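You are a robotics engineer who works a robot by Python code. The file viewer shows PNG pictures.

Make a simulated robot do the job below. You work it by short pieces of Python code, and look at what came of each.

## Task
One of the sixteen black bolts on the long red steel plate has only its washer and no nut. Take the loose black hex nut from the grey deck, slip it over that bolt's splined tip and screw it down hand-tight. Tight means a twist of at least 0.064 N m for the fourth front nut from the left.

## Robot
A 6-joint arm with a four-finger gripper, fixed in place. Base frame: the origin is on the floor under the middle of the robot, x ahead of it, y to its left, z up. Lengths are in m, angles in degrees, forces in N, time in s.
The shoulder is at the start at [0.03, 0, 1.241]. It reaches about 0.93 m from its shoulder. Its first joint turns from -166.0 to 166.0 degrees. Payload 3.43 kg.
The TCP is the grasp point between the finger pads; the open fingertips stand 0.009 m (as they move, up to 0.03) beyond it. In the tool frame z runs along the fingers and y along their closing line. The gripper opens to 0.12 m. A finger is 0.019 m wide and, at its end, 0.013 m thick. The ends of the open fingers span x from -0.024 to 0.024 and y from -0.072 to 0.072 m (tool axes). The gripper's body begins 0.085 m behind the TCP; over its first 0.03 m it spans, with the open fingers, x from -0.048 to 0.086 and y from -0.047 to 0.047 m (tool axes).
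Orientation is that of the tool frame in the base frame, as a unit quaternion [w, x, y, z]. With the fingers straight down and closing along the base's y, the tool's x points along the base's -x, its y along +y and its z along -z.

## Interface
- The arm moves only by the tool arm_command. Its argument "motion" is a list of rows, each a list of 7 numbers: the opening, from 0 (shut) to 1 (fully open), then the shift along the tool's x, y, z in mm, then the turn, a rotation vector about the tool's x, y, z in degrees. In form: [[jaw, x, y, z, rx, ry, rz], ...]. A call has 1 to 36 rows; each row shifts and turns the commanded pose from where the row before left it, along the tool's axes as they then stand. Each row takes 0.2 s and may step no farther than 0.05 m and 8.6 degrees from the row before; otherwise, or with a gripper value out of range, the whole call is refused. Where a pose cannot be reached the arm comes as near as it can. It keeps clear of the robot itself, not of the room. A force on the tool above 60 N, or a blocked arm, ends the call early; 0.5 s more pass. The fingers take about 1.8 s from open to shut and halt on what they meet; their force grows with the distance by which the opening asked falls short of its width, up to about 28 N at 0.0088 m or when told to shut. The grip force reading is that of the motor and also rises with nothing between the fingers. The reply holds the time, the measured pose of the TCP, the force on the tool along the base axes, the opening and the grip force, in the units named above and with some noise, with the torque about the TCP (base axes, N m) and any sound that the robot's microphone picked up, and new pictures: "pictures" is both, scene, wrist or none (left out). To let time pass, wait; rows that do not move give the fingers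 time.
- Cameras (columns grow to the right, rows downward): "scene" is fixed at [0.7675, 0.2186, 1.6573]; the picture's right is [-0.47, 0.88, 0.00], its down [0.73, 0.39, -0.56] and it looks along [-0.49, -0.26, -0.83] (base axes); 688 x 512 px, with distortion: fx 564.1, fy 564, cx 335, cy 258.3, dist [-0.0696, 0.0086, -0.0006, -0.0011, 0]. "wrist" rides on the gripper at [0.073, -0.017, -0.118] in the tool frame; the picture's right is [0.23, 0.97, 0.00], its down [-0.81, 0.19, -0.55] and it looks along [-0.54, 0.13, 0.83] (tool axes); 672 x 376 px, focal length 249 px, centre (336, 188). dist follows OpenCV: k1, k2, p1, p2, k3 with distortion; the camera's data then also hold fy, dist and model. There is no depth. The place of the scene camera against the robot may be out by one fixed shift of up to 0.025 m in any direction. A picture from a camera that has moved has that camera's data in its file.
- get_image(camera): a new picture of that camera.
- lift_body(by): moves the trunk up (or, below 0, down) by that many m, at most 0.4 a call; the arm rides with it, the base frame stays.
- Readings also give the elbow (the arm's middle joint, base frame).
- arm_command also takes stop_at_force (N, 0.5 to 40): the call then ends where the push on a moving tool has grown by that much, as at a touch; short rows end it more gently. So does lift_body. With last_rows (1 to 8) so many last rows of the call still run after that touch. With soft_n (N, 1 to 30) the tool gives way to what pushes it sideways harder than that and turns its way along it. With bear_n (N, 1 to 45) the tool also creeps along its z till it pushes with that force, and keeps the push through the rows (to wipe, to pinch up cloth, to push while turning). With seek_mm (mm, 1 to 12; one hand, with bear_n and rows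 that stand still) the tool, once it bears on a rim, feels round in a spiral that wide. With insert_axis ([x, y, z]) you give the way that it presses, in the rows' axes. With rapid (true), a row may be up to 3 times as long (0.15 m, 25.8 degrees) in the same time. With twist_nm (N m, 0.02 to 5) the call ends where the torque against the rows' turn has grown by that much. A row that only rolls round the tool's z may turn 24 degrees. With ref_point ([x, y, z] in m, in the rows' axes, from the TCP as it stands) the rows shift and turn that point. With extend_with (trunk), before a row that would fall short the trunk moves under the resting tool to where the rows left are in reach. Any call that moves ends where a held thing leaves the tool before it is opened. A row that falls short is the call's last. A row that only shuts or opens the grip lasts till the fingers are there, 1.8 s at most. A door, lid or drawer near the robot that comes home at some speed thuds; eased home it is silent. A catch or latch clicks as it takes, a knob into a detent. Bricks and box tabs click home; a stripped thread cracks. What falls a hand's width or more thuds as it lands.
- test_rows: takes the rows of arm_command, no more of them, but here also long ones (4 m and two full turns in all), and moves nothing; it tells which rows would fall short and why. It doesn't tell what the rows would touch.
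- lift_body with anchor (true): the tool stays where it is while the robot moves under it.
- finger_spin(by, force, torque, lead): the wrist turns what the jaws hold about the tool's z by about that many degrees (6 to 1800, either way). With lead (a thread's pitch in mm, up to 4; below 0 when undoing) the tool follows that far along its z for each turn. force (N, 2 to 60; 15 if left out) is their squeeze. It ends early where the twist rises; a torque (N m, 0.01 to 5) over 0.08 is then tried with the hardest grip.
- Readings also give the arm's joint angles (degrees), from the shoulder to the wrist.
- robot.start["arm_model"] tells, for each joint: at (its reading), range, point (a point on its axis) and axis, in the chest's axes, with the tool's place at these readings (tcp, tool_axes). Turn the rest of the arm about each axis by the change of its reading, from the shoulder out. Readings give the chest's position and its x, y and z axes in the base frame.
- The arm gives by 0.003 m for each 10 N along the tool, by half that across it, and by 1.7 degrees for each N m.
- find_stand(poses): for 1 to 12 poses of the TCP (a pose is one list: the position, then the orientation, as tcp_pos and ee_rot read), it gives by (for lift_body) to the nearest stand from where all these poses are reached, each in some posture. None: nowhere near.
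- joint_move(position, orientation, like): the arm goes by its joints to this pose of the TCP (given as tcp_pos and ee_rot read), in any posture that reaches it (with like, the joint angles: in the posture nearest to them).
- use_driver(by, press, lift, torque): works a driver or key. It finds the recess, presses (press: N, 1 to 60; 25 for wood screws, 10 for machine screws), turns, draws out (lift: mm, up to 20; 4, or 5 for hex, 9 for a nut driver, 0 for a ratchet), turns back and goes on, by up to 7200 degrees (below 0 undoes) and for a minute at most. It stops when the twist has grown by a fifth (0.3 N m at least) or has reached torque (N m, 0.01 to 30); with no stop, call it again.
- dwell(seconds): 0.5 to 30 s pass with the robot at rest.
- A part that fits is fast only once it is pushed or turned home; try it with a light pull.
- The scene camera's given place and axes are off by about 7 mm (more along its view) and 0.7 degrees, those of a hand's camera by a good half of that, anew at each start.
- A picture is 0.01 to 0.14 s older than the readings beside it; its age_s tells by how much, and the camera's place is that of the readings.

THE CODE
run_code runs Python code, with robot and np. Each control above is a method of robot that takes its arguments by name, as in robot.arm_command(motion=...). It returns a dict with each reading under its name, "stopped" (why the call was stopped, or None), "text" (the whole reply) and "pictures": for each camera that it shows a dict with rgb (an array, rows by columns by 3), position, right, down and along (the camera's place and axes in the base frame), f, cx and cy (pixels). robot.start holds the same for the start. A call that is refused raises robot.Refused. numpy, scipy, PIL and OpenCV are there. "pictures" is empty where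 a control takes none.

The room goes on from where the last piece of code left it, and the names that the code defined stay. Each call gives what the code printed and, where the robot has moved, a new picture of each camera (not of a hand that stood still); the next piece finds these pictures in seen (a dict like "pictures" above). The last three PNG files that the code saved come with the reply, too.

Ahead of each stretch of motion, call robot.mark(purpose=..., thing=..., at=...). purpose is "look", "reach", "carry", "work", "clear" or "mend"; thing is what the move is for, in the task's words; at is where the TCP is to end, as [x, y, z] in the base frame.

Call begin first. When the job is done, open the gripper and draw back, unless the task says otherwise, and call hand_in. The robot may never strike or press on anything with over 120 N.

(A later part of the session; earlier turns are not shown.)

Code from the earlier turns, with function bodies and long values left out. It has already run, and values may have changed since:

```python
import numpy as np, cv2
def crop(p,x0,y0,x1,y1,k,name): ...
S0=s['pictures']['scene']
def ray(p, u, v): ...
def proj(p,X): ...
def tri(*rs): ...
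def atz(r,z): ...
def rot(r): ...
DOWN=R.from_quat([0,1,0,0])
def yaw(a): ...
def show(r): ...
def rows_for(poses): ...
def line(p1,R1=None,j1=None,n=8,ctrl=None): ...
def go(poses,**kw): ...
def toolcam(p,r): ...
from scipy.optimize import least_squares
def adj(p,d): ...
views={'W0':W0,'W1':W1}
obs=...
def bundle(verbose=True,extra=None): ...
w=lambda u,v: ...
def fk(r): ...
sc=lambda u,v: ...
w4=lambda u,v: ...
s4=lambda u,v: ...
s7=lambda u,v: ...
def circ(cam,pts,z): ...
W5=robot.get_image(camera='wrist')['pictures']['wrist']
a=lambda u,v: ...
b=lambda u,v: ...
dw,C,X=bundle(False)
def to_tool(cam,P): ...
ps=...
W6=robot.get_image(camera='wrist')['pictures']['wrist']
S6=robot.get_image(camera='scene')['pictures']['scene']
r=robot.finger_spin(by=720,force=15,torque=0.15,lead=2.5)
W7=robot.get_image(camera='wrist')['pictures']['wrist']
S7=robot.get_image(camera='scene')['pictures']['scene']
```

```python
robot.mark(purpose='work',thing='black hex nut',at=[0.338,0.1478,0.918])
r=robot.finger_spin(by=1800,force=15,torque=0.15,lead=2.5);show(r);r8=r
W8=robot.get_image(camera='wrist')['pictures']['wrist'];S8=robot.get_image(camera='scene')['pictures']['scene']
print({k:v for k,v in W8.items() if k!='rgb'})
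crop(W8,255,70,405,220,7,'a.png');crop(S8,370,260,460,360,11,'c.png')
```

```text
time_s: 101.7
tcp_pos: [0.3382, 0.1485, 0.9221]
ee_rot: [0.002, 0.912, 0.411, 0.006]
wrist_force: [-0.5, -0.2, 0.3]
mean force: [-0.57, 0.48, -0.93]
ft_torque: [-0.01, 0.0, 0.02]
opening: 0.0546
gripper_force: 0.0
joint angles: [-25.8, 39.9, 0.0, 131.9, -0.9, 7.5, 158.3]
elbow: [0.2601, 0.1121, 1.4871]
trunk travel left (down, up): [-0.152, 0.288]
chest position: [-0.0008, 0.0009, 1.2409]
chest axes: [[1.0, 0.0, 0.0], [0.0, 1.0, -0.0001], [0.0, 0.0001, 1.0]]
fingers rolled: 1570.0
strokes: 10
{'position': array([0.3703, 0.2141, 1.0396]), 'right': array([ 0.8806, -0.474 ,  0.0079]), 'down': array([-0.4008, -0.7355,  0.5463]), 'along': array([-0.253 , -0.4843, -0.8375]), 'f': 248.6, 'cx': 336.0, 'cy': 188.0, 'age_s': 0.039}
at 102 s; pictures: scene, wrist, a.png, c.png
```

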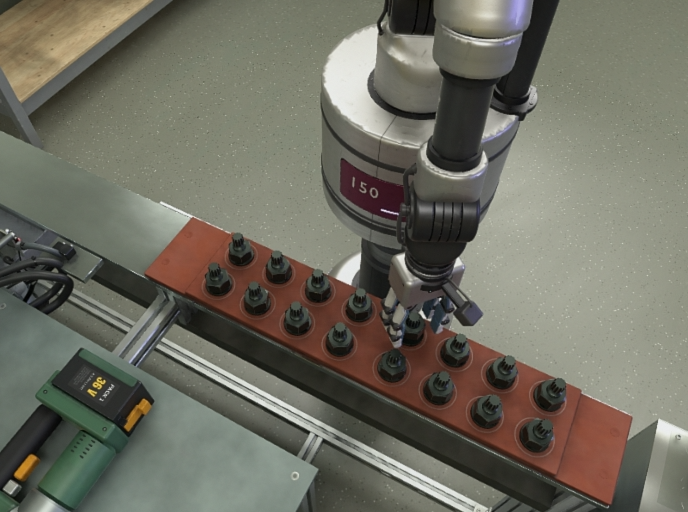

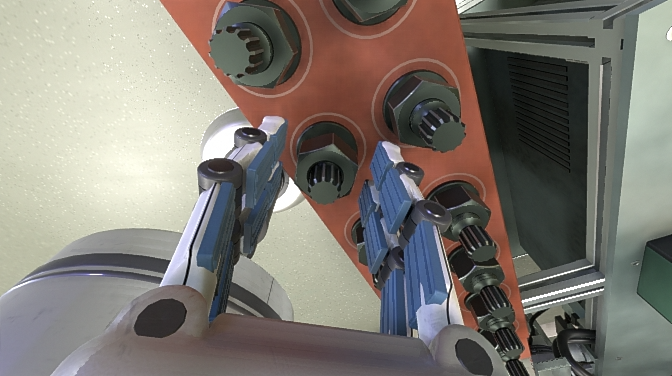

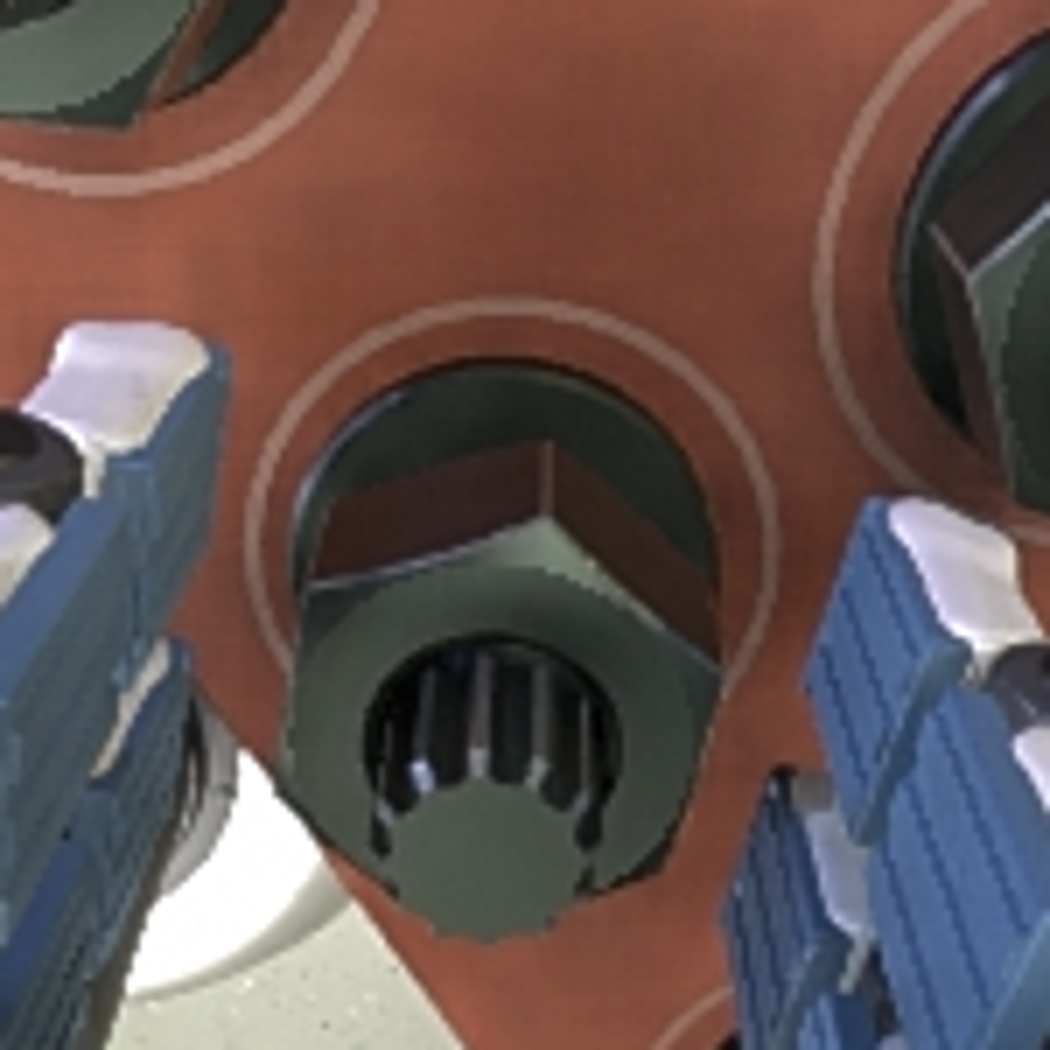

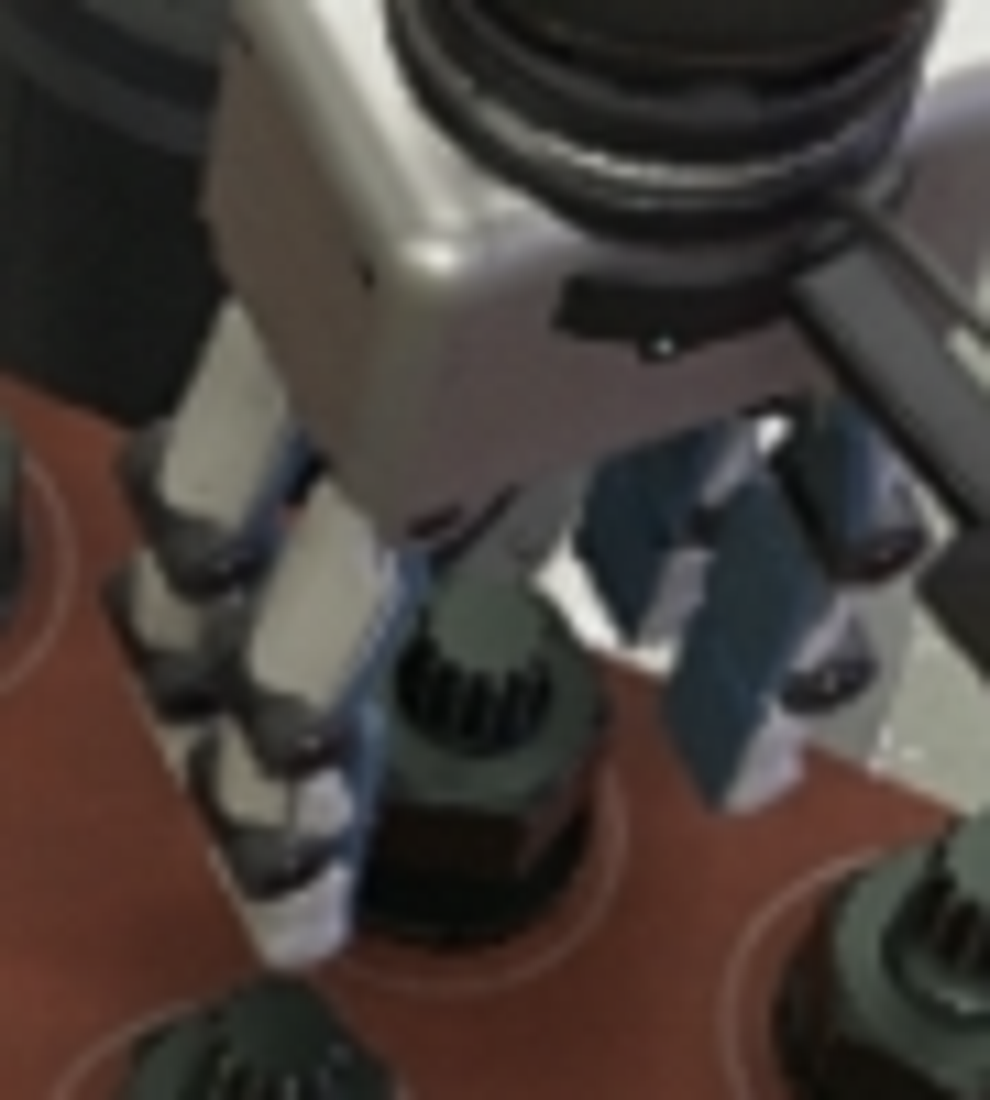

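```python
robot.mark(purpose='work',thing='black hex nut',at=[0.338,0.1478,0.910])
r=robot.finger_spin(by=1800,force=15,torque=0.15,lead=2.5);show(r);r9=r
W9=robot.get_image(camera='wrist')['pictures']['wrist'];S9=robot.get_image(camera='scene')['pictures']['scene']
print({k:v for k,v in W9.items() if k!='rgb'})
crop(W9,255,70,405,220,7,'a.png');crop(S9,370,260,460,360,11,'c.png')
```

```text
time_s: 158.9
tcp_pos: [0.3386, 0.1466, 0.9126]
ee_rot: [0.002, 0.876, 0.483, -0.001]
wrist_force: [-0.5, 0.9, -0.1]
mean force: [0.29, -0.21, -0.2]
ft_torque: [0.02, 0.0, -0.04]
opening: 0.0546
gripper_force: 0.1
joint angles: [-25.9, 41.9, 0.0, 130.7, -2.0, 7.4, 150.2]
elbow: [0.2678, 0.1136, 1.478]
trunk travel left (down, up): [-0.152, 0.288]
chest position: [-0.0008, 0.0008, 1.2409]
chest axes: [[1.0, 0.0, 0.0], [0.0, 1.0, 0.0], [0.0, 0.0, 1.0]]
fingers rolled: 1430.0
strokes: 9
{'position': array([0.3606, 0.2205, 1.0297]), 'right': array([ 0.9456, -0.3254,  0.003 ]), 'down': array([-0.272 , -0.7853,  0.5562]), 'along': array([-0.1786, -0.5268, -0.8311]), 'f': 248.6, 'cx': 336.0, 'cy': 188.0, 'age_s': 0.025}
at 159 s; pictures: scene, wrist, a.png, c.png
```

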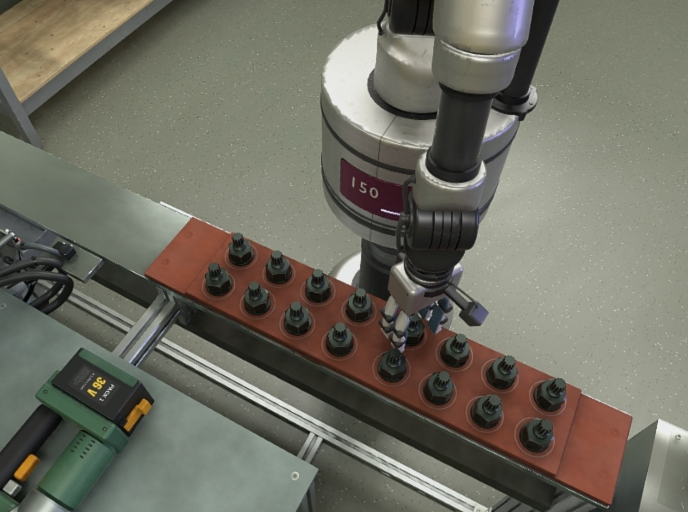

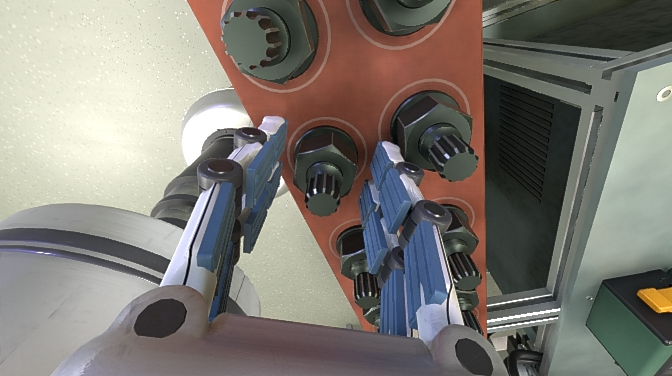

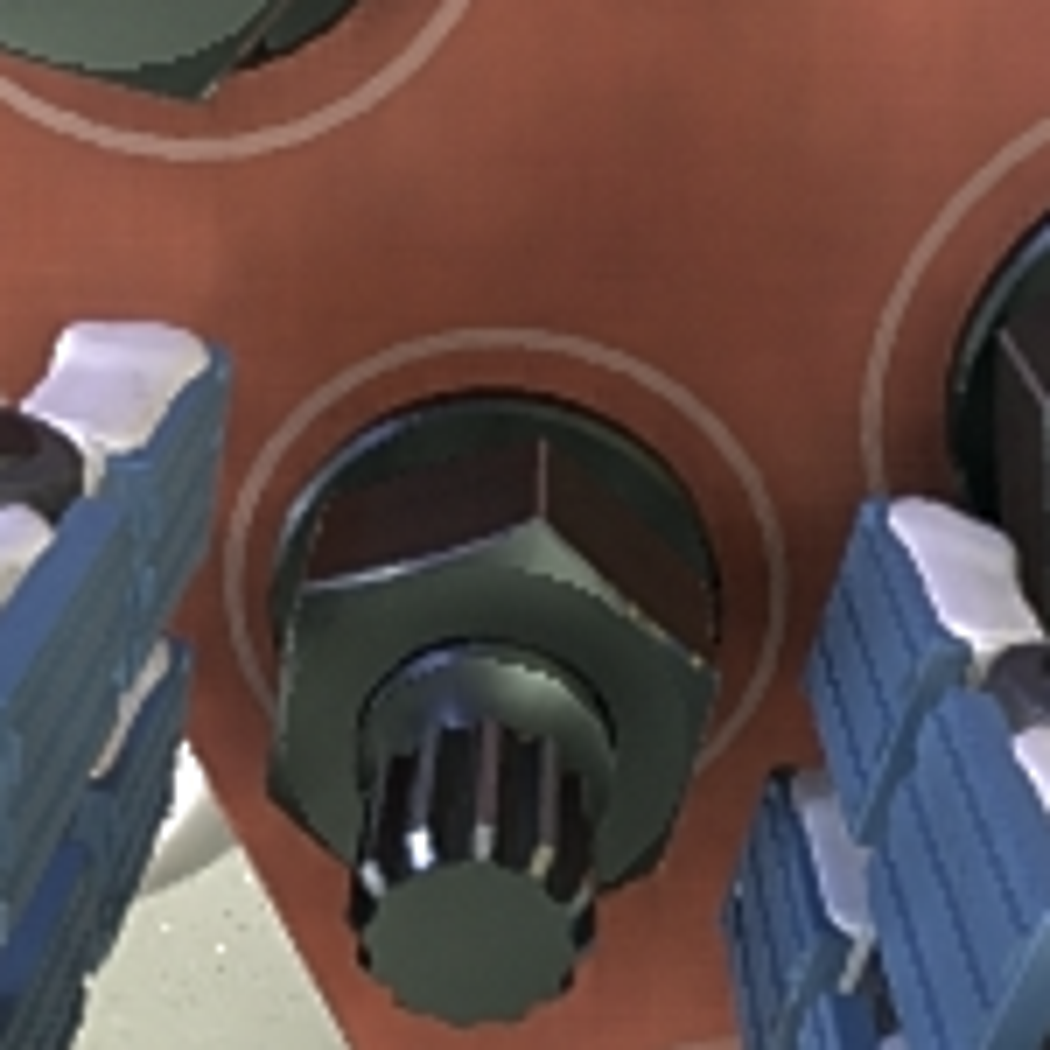

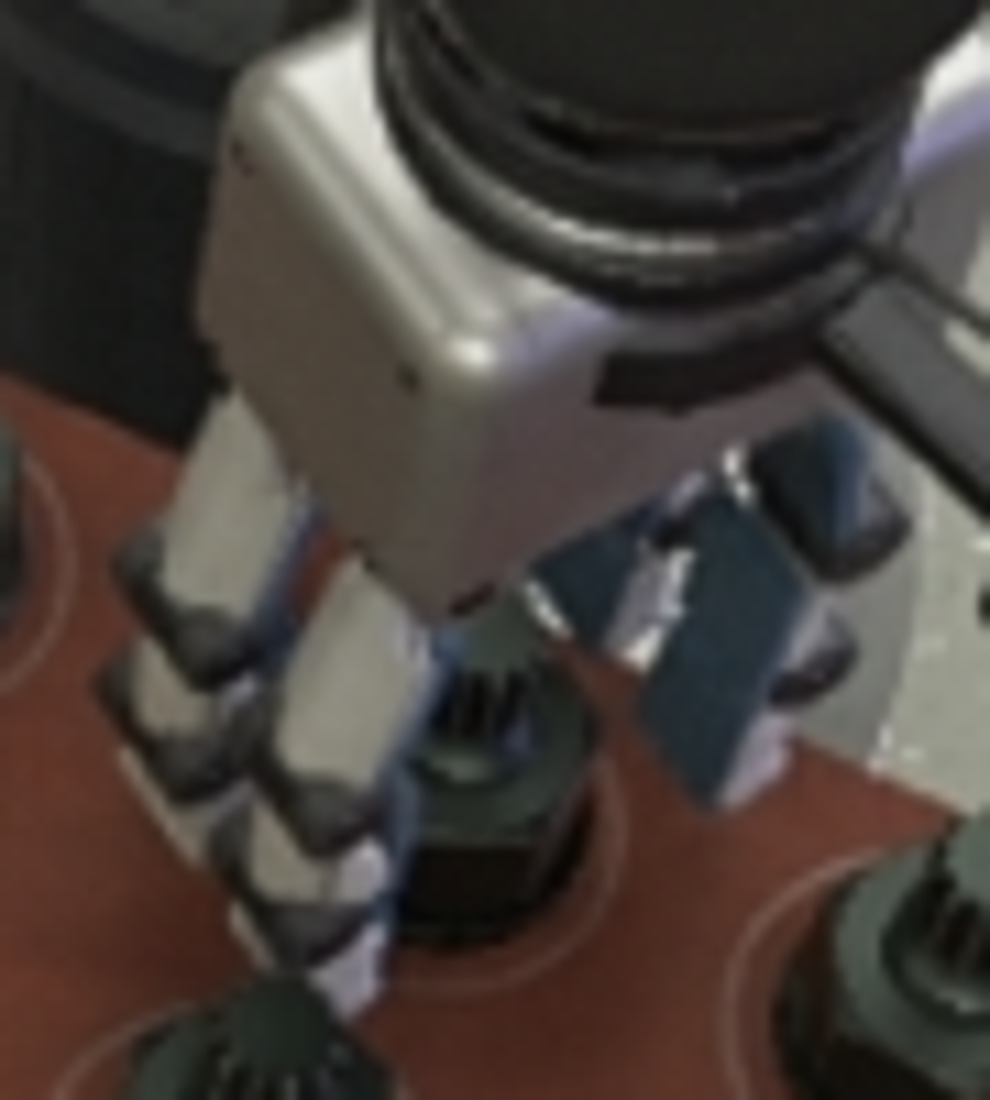

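```python
robot.mark(purpose='work',thing='black hex nut',at=[0.338,0.1475,0.9075])
r=robot.finger_spin(by=1260,force=15,torque=0.15,lead=2.5);show(r);r10=r
W10=robot.get_image(camera='wrist')['pictures']['wrist'];S10=robot.get_image(camera='scene')['pictures']['scene']
print({k:v for k,v in W10.items() if k!='rgb'})
crop(W10,255,80,405,230,7,'a.png');crop(S10,370,260,480,380,9,'c.png')
```

```text
time_s: 179.1
tcp_pos: [0.3379, 0.1482, 0.9097]
ee_rot: [0.007, -0.497, 0.867, -0.002]
wrist_force: [-0.4, -0.2, -0.4]
mean force: [-0.34, -0.21, -0.05]
ft_torque: [0.02, 0.02, -0.02]
opening: 0.0546
gripper_force: 0.0
joint angles: [-25.9, 42.1, 0.0, 131.5, -2.3, 5.6, -31.5]
elbow: [0.2671, 0.1177, 1.4754]
trunk travel left (down, up): [-0.152, 0.288]
chest position: [-0.0008, 0.0008, 1.2409]
chest axes: [[1.0, 0.0, 0.0], [0.0, 1.0, 0.0], [0.0, 0.0, 1.0]]
fingers rolled: 232.0
strokes: 4
stopped: the twist at the wrist rose to the torque asked for
{'position': array([0.3135, 0.0777, 1.026 ]), 'right': array([-0.9566,  0.291 , -0.0138]), 'down': array([0.2338, 0.7953, 0.5593]), 'along': array([ 0.1737,  0.5318, -0.8288]), 'f': 248.6, 'cx': 336.0, 'cy': 188.0, 'age_s': 0.027}
at 179 s; pictures: scene, wrist, a.png, c.png
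```

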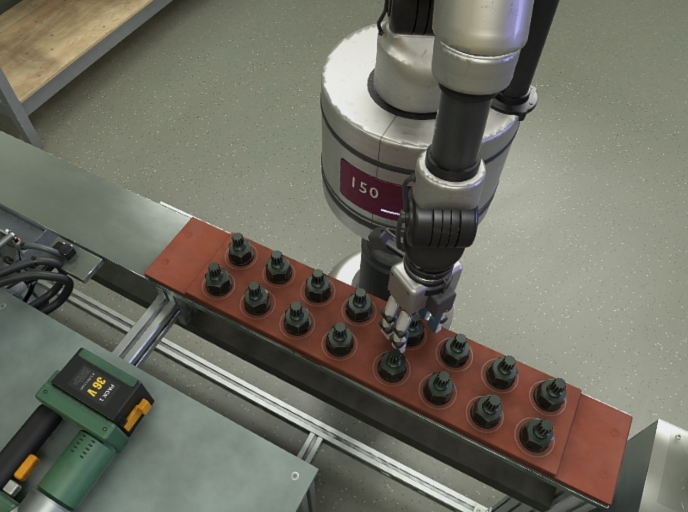

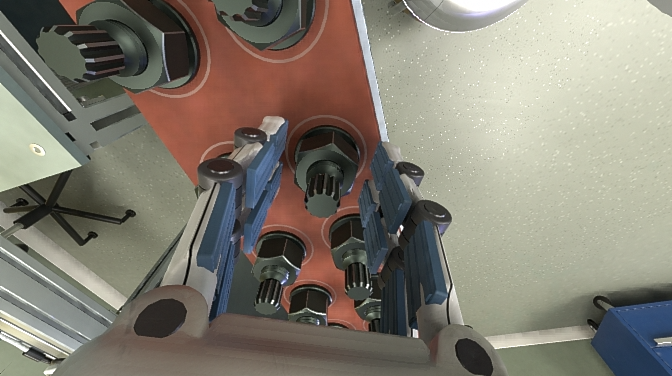

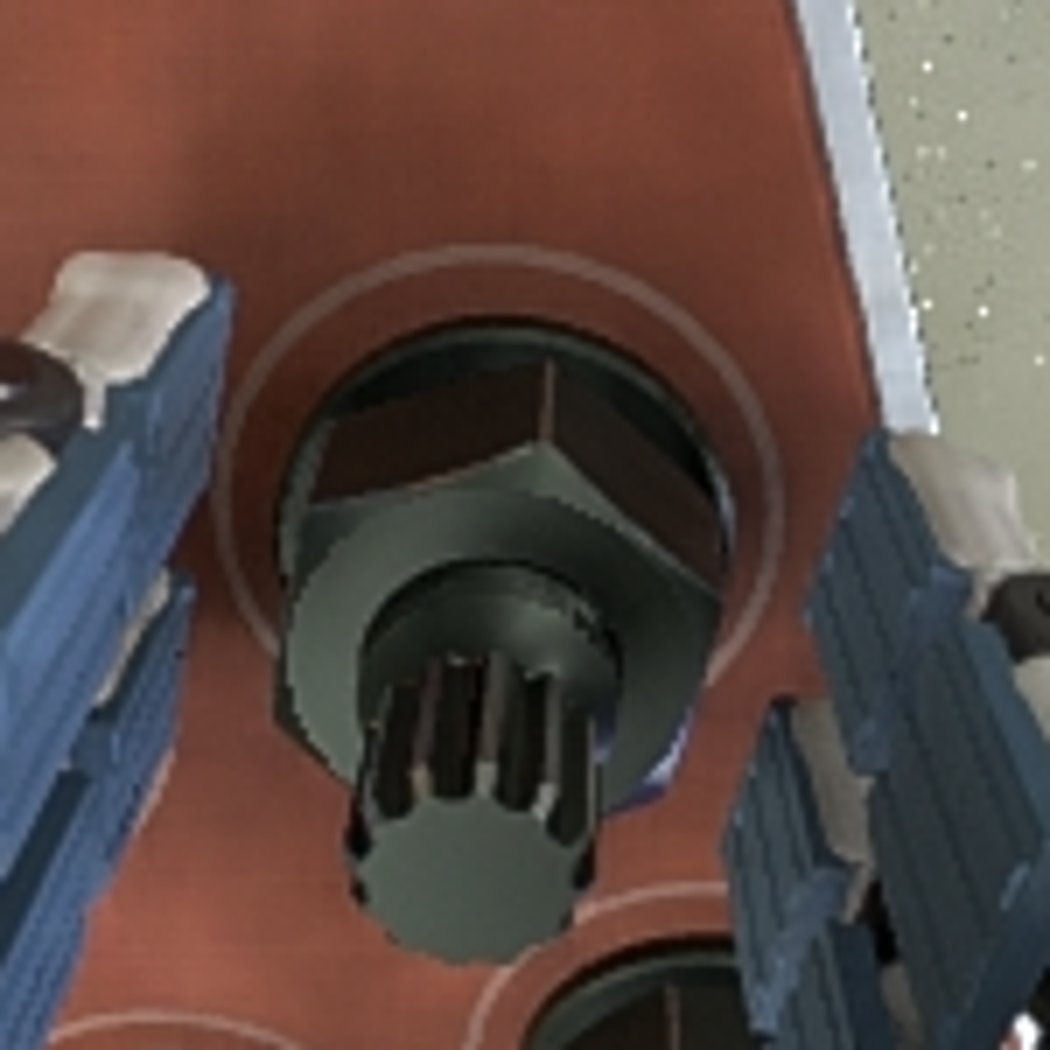

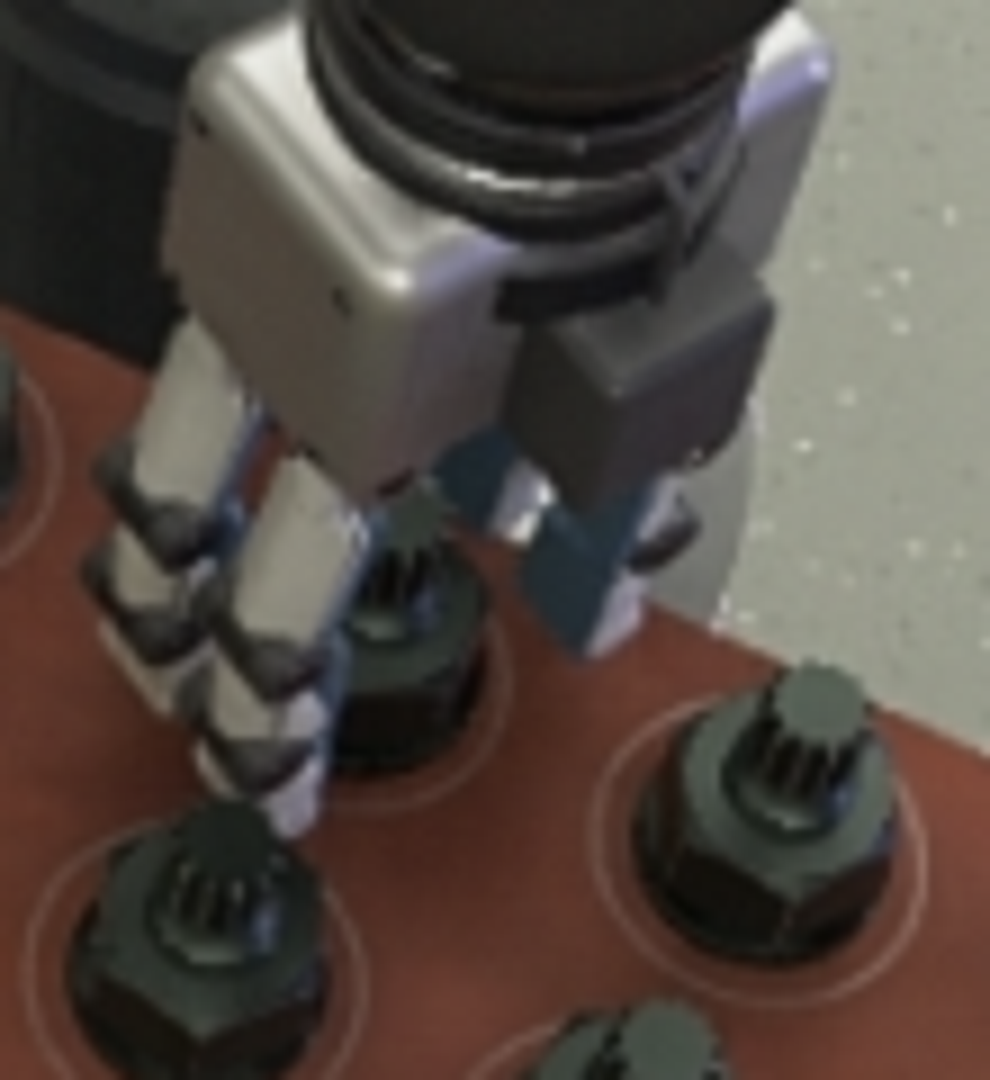

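```python
def avg(cam,n=8):
    return np.mean([robot.get_image(camera=cam)['pictures'][cam]['rgb'].astype(float) for i in range(n)],0)
Wa=avg('wrist');Sa=avg('scene')
gam=lambda im:(255*np.clip(np.asarray(im,float)/170,0,1)**0.6).astype(np.uint8)
crop(gam(Wa),275,105,385,225,10,'a.png')
crop(gam(Wa),20,0,340,110,4,'b.png')
crop(gam(Wa),230,200,400,335,8,'c.png')
```

```text
at 179 s; pictures: a.png, b.png, c.png
```

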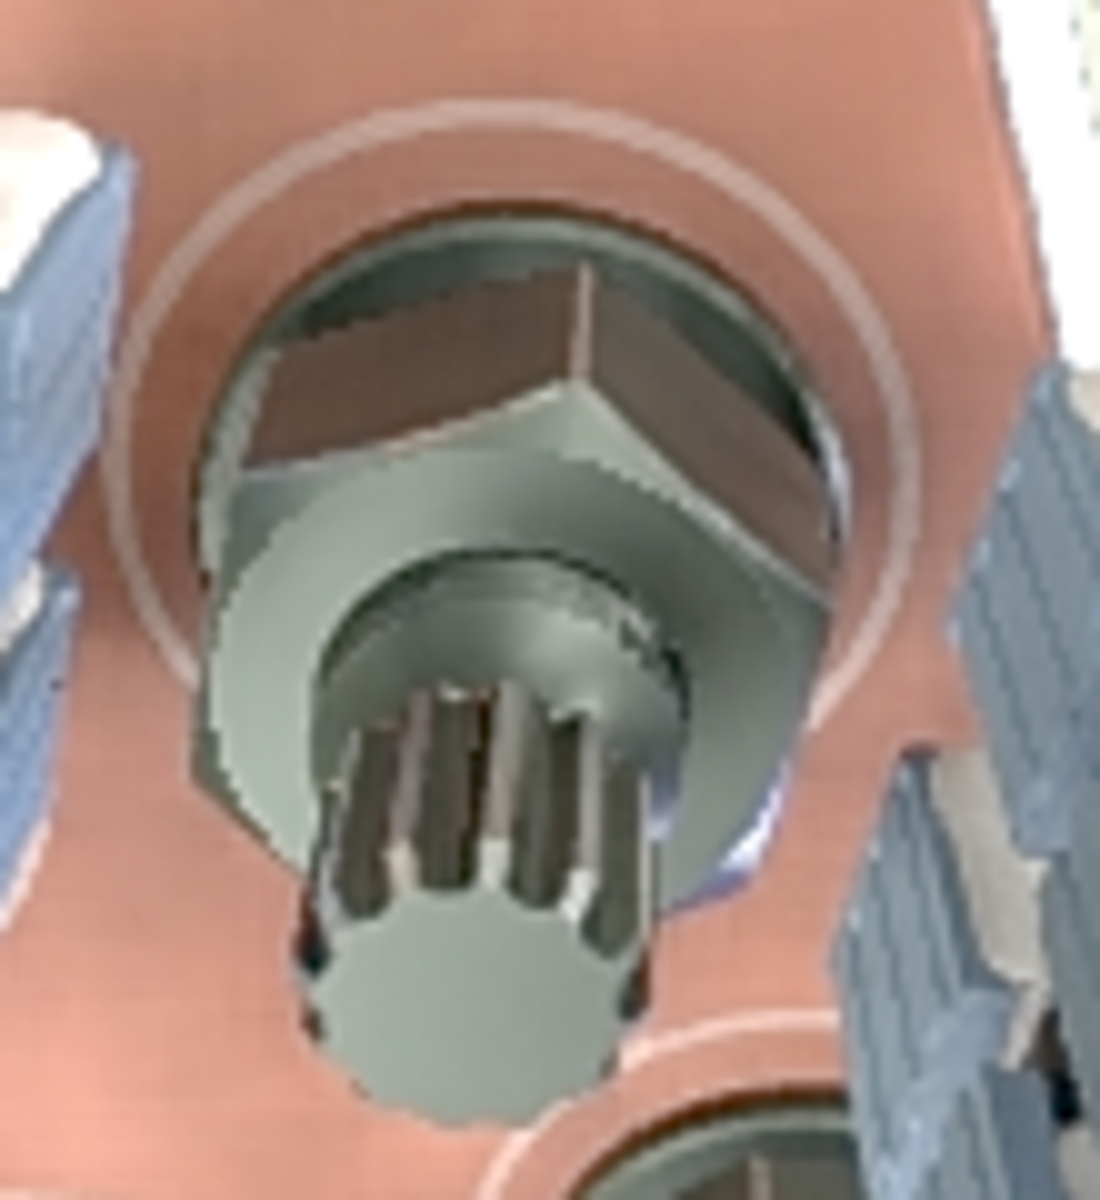

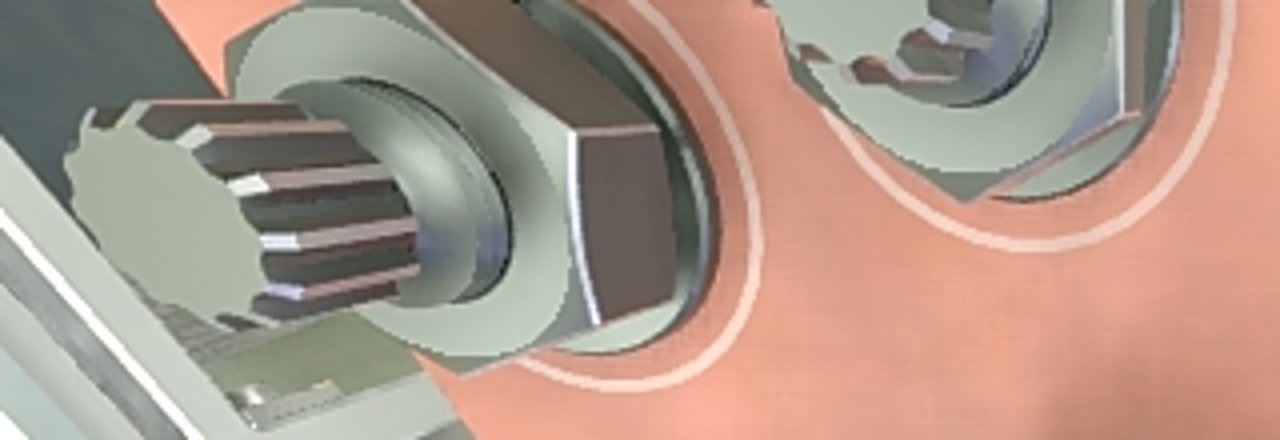

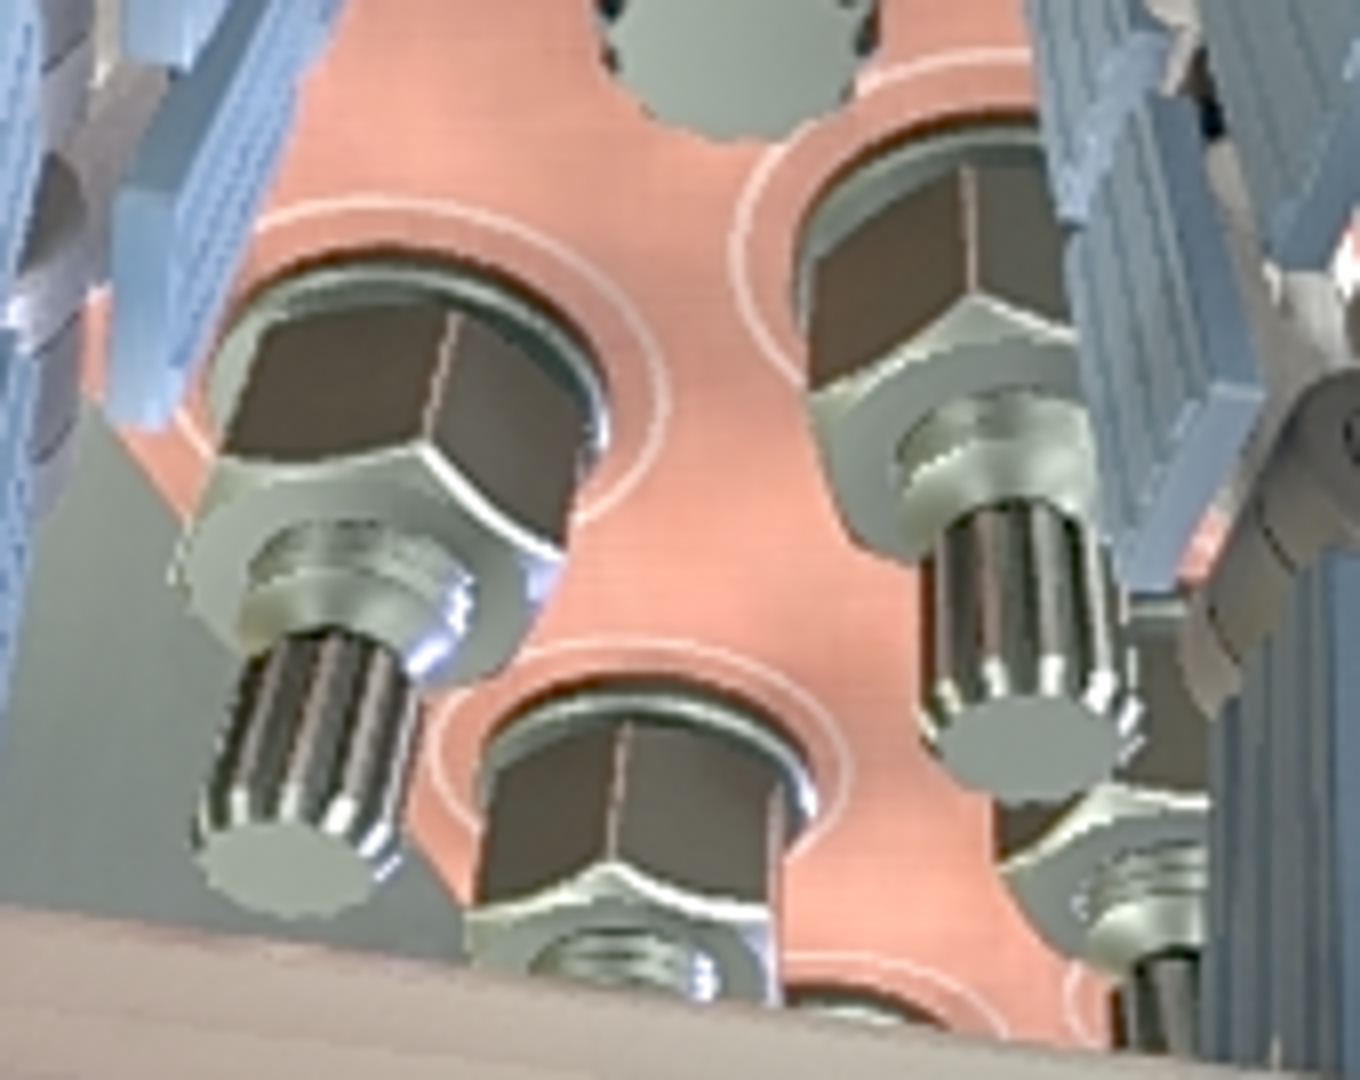

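```python
A=lambda *l:[(275+u/10,105+v/10) for u,v in l];B=lambda *l:[(20+u/4,v/4) for u,v in l];Cc=lambda *l:[(230+u/8,200+v/8) for u,v in l]
D={'n5':dict(ring=A((510,112),(118,450),(910,490),(190,700),(815,715),(250,203),(770,200)),tip=A((468,1008)),top=A((578,383),(238,475),(832,608),(192,775),(752,882)),bot=A((586,262),(277,348)),hole=A((500,548),(312,710),(692,715),(370,595),(640,600))),
'tip4':dict(ring=B((757,245),(620,386),(700,355),(700,80)),tip=B((166,222)),top=B((573,132),(597,324),(462,378),(224,45)),bot=B((657,128),(674,298)),hole=B((512,235),(350,77),(460,303),(460,130))),
'tip6':dict(ring=Cc((380,203),(665,400),(590,515),(570,260)),tip=Cc((290,868)),top=Cc((422,443),(222,458),(563,557)),bot=Cc((456,313)),hole=Cc((350,520))),
'n6':dict(ring=Cc((737,250),(1000,55),(800,385)),tip=Cc((1028,748)),top=Cc((975,297),(810,400)),bot=Cc((967,168)),hole=Cc((1010,388),(897,470))),
'n4':dict(ring=B((1030,246),(1226,20),(840,135),(1170,175)),tip=[],top=B((968,204),(1120,120),(792,82)),bot=B((1140,112)),hole=B((965,107),(1052,10)))}
def fitnuts(W,D):
    ns=list(D)
    def f(x):
        cam=adj(W,dw+x[:6]);zr,rr,rc,L,rh,ch=x[6:12];o=[x[:3]/0.002,x[3:6]/0.005,[(ch-0.0015)/0.0005]]
        for i,n in enumerate(ns):
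            cx,cy,zt,an=x[12+4*i:16+4*i];c=np.array([cx,cy]);d=D[n]
            o.append((c-X[n][:2])/0.0004)
            for p in d['tip']:
                e=proj(cam,np.array([[cx+.0075*np.cos(t),cy+.0075*np.sin(t),0.9238] for t in np.linspace(0,6.283,60)]))
                o.append(((e.max(0)+e.min(0))/2-p)/0.5)
            for key,z,rad in(('ring',zr,rr),('hole',zt,rh),('top',zt-ch,rc),('bot',zt-ch-L,rc)):
                for p in d[key]:
                    q=atz(ray(cam,*p),z)[:2]-c;o.append([(np.linalg.norm(q)-rad)/0.0003])
                    if key in('top','bot'):o.append([np.sin(6*(np.arctan2(q[1],q[0])-an))/6*rad/0.0003])
        return np.concatenate(o)
    x0=[0]*6+[0.8655,0.028,0.0204,0.0185,0.0112,0.0015]
    for n in ns:
        q=atz(ray(adj(W,dw),*D[n]['top'][0]),0.892)[:2]-X[n][:2]
        x0+=[X[n][0],X[n][1],0.894,np.arctan2(q[1],q[0])]
    res=least_squares(f,x0,x_scale='jac',loss='soft_l1');sd=np.sqrt(np.diag(np.linalg.inv(res.jac.T@res.jac)))
    print(res.cost,len(res.fun),res.x[:12].round(4))
    for i,n in enumerate(ns):print(n,res.x[12+4*i:15+4*i].round(4),sd[14+4*i].round(4),np.degrees(res.x[15+4*i])%60)
    return adj(W,dw+res.x[:6]),res.x
cam10,x10=fitnuts(W10,D)
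print((to_tool(cam10,x10[12:15])*1000).round(1))
```

```text
37.610134802754686 109 [-3.000e-04 -1.700e-03 -1.400e-03 -3.000e-04  3.200e-03  7.200e-03
  8.686e-01  2.740e-02  2.040e-02  1.760e-02  1.100e-02  2.600e-03]
n5 [0.3374 0.1477 0.895 ] 0.0005 59.70094716248035
tip4 [0.4042 0.0584 0.8947] 0.0005 0.050693912454789825
tip6 [0.4042 0.2223 0.8953] 0.0004 49.86498140389665
n6 [0.3375 0.2227 0.8956] 0.0005 24.56260581099751
n4 [0.3373 0.0587 0.8946] 0.0011 7.87259443796097
[-0.1 -0.3 14.2]
at 179 s; pictures: none, as the robot has not moved
```

```python
robot.mark(purpose='clear',thing='black hex nut',at=[0.337,0.148,1.05])
rows=[[j,0,0,-d,0,0,0] for j,d in[(0.455,6),(0.455,16),(0.455,24),(0.455,28),(0.6,26),(0.75,21),(0.9,13),(1.0,6)]]
r=robot.arm_command(motion=rows);show(r)
Sb=avg('scene')
crop(gam(Sb),340,280,500,410,7,'a.png')
crop(gam(S0['rgb']),340,280,500,410,7,'b.png')
W11=robot.get_image(camera='wrist')['pictures']['wrist']
crop(gam(W11['rgb']),200,20,440,260,5,'c.png')
```

```text
time_s: 181.1
tcp_pos: [0.3338, 0.1472, 1.0502]
ee_rot: [0.008, -0.497, 0.867, -0.003]
wrist_force: [-0.8, 0.4, 0.1]
ft_torque: [-0.01, -0.02, -0.02]
opening: 0.1201
gripper_force: 0.1
joint angles: [-26.0, 18.0, 0.0, 133.1, -0.5, 27.9, -33.3]
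elbow: [0.1611, 0.0649, 1.5658]
joints allow a turn about the tool's z of: [200.0, -140.0]
trunk travel left (down, up): [-0.152, 0.288]
chest position: [-0.0008, 0.0008, 1.2409]
chest axes: [[1.0, 0.0, 0.0], [0.0, 1.0, 0.0], [0.0, 0.0, 1.0]]
at 181 s; pictures: scene, wrist, a.png, b.png, c.png
```

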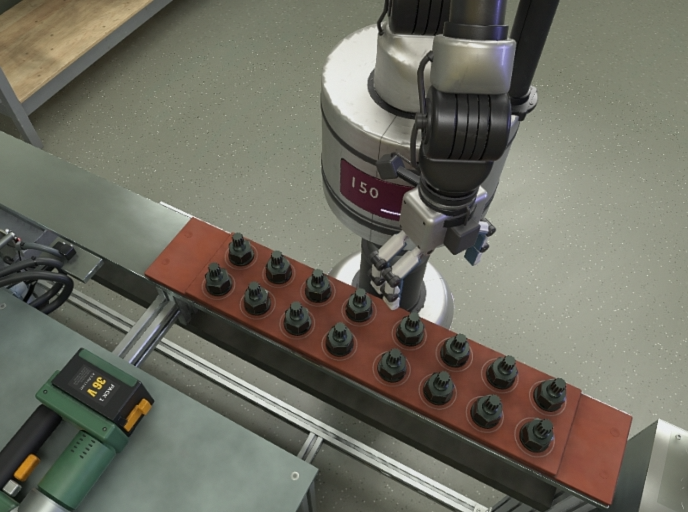

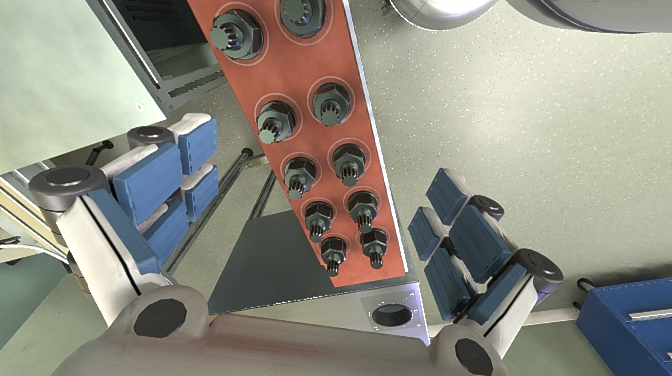

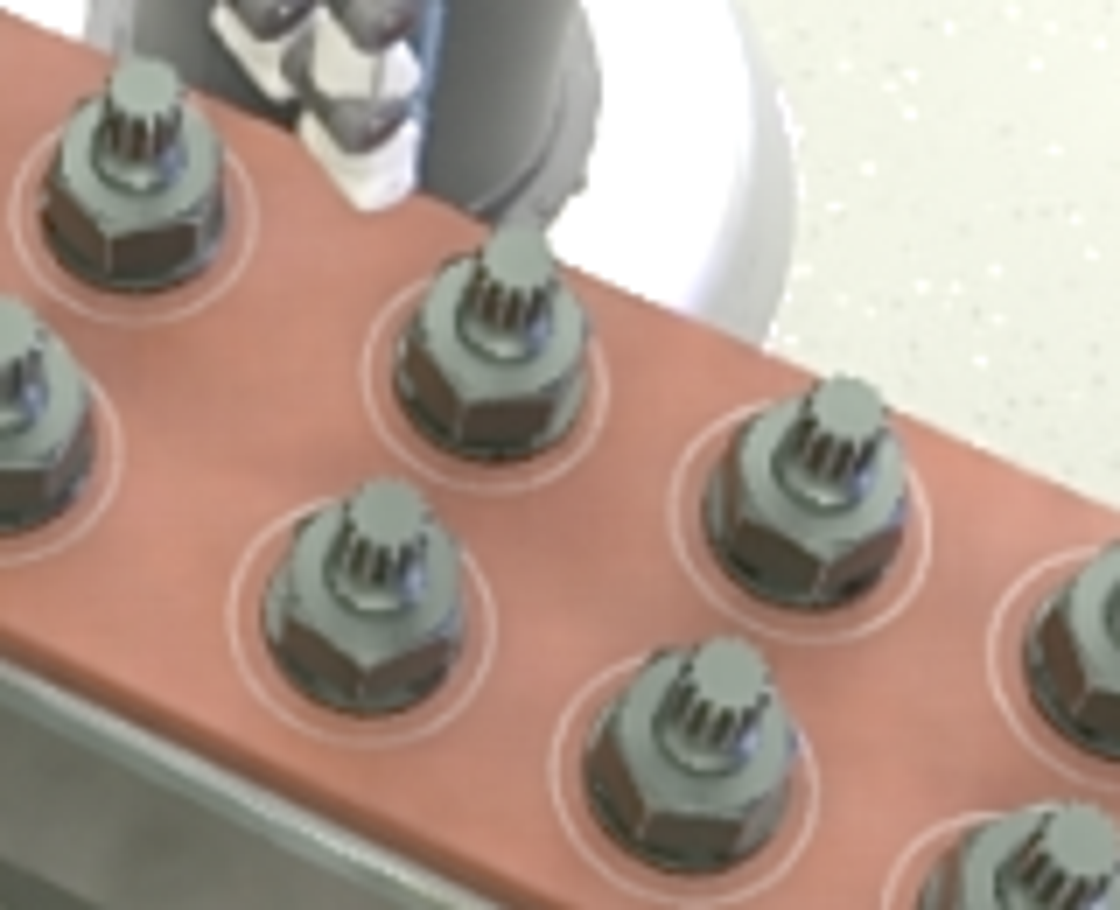

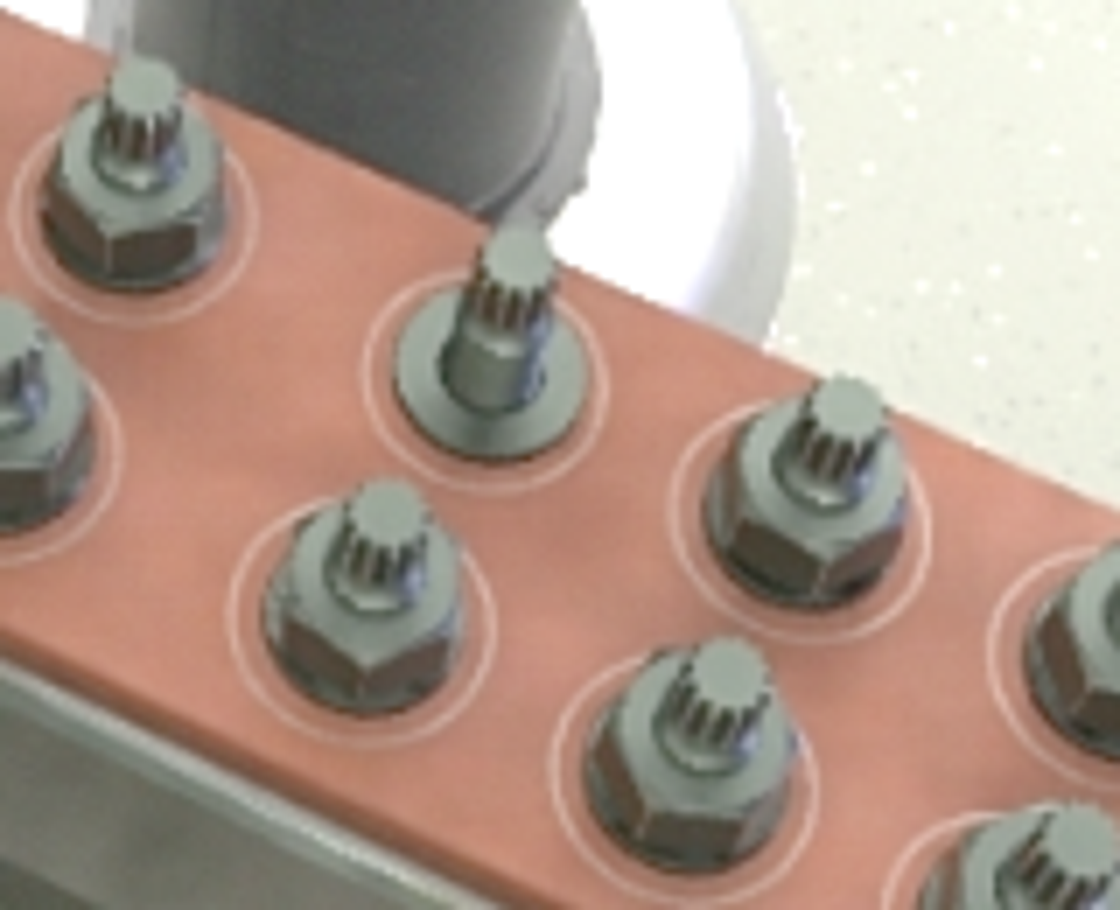

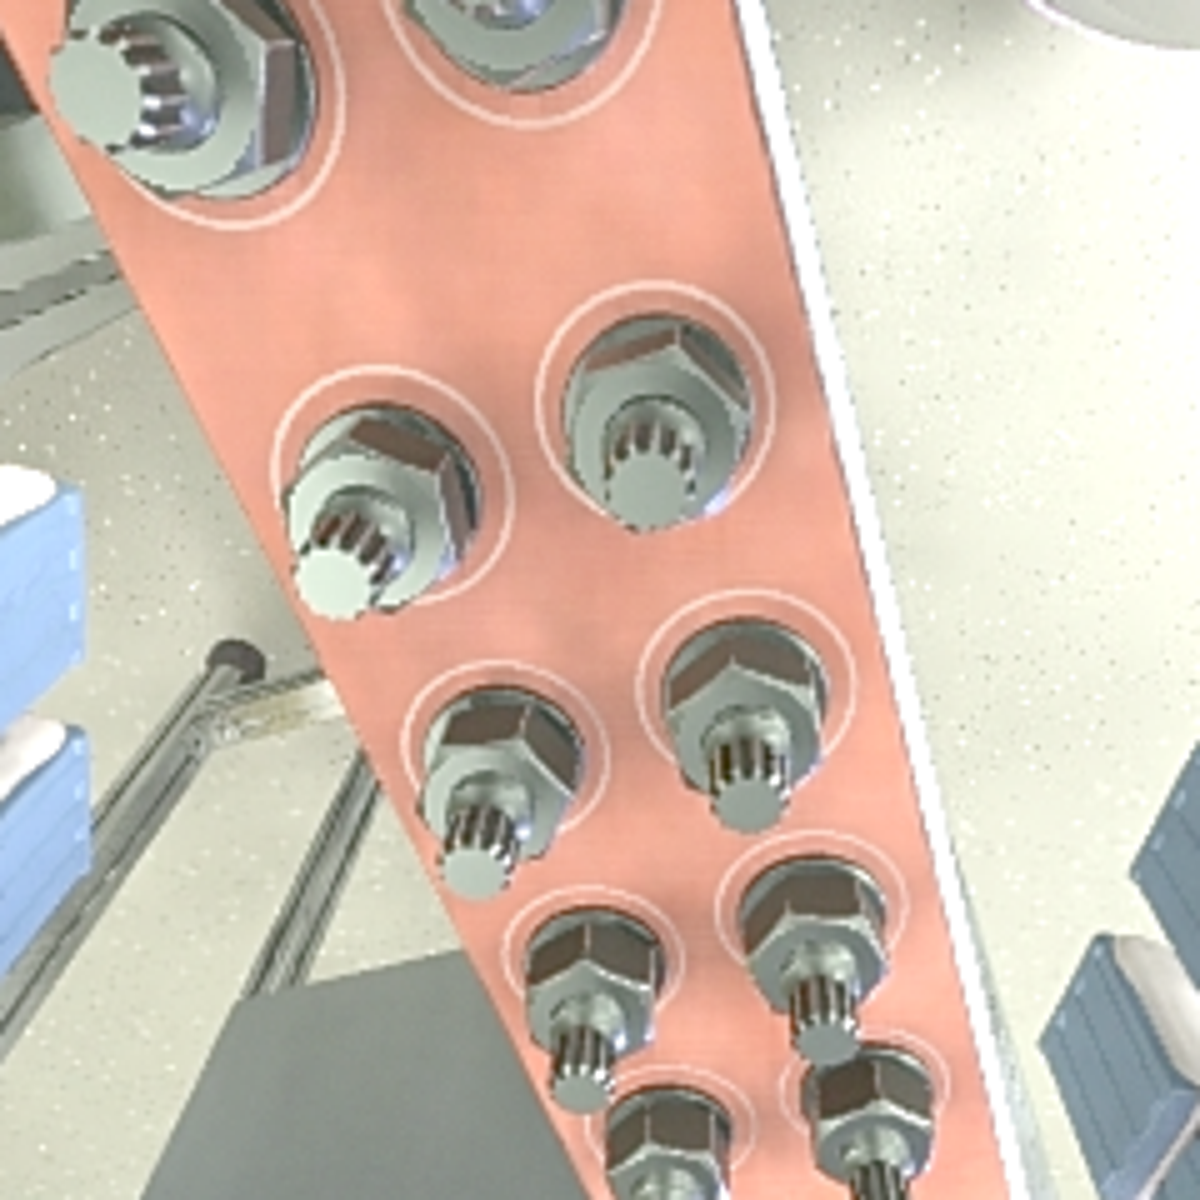

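Request:
hand_in()

```text
Handed in.
```

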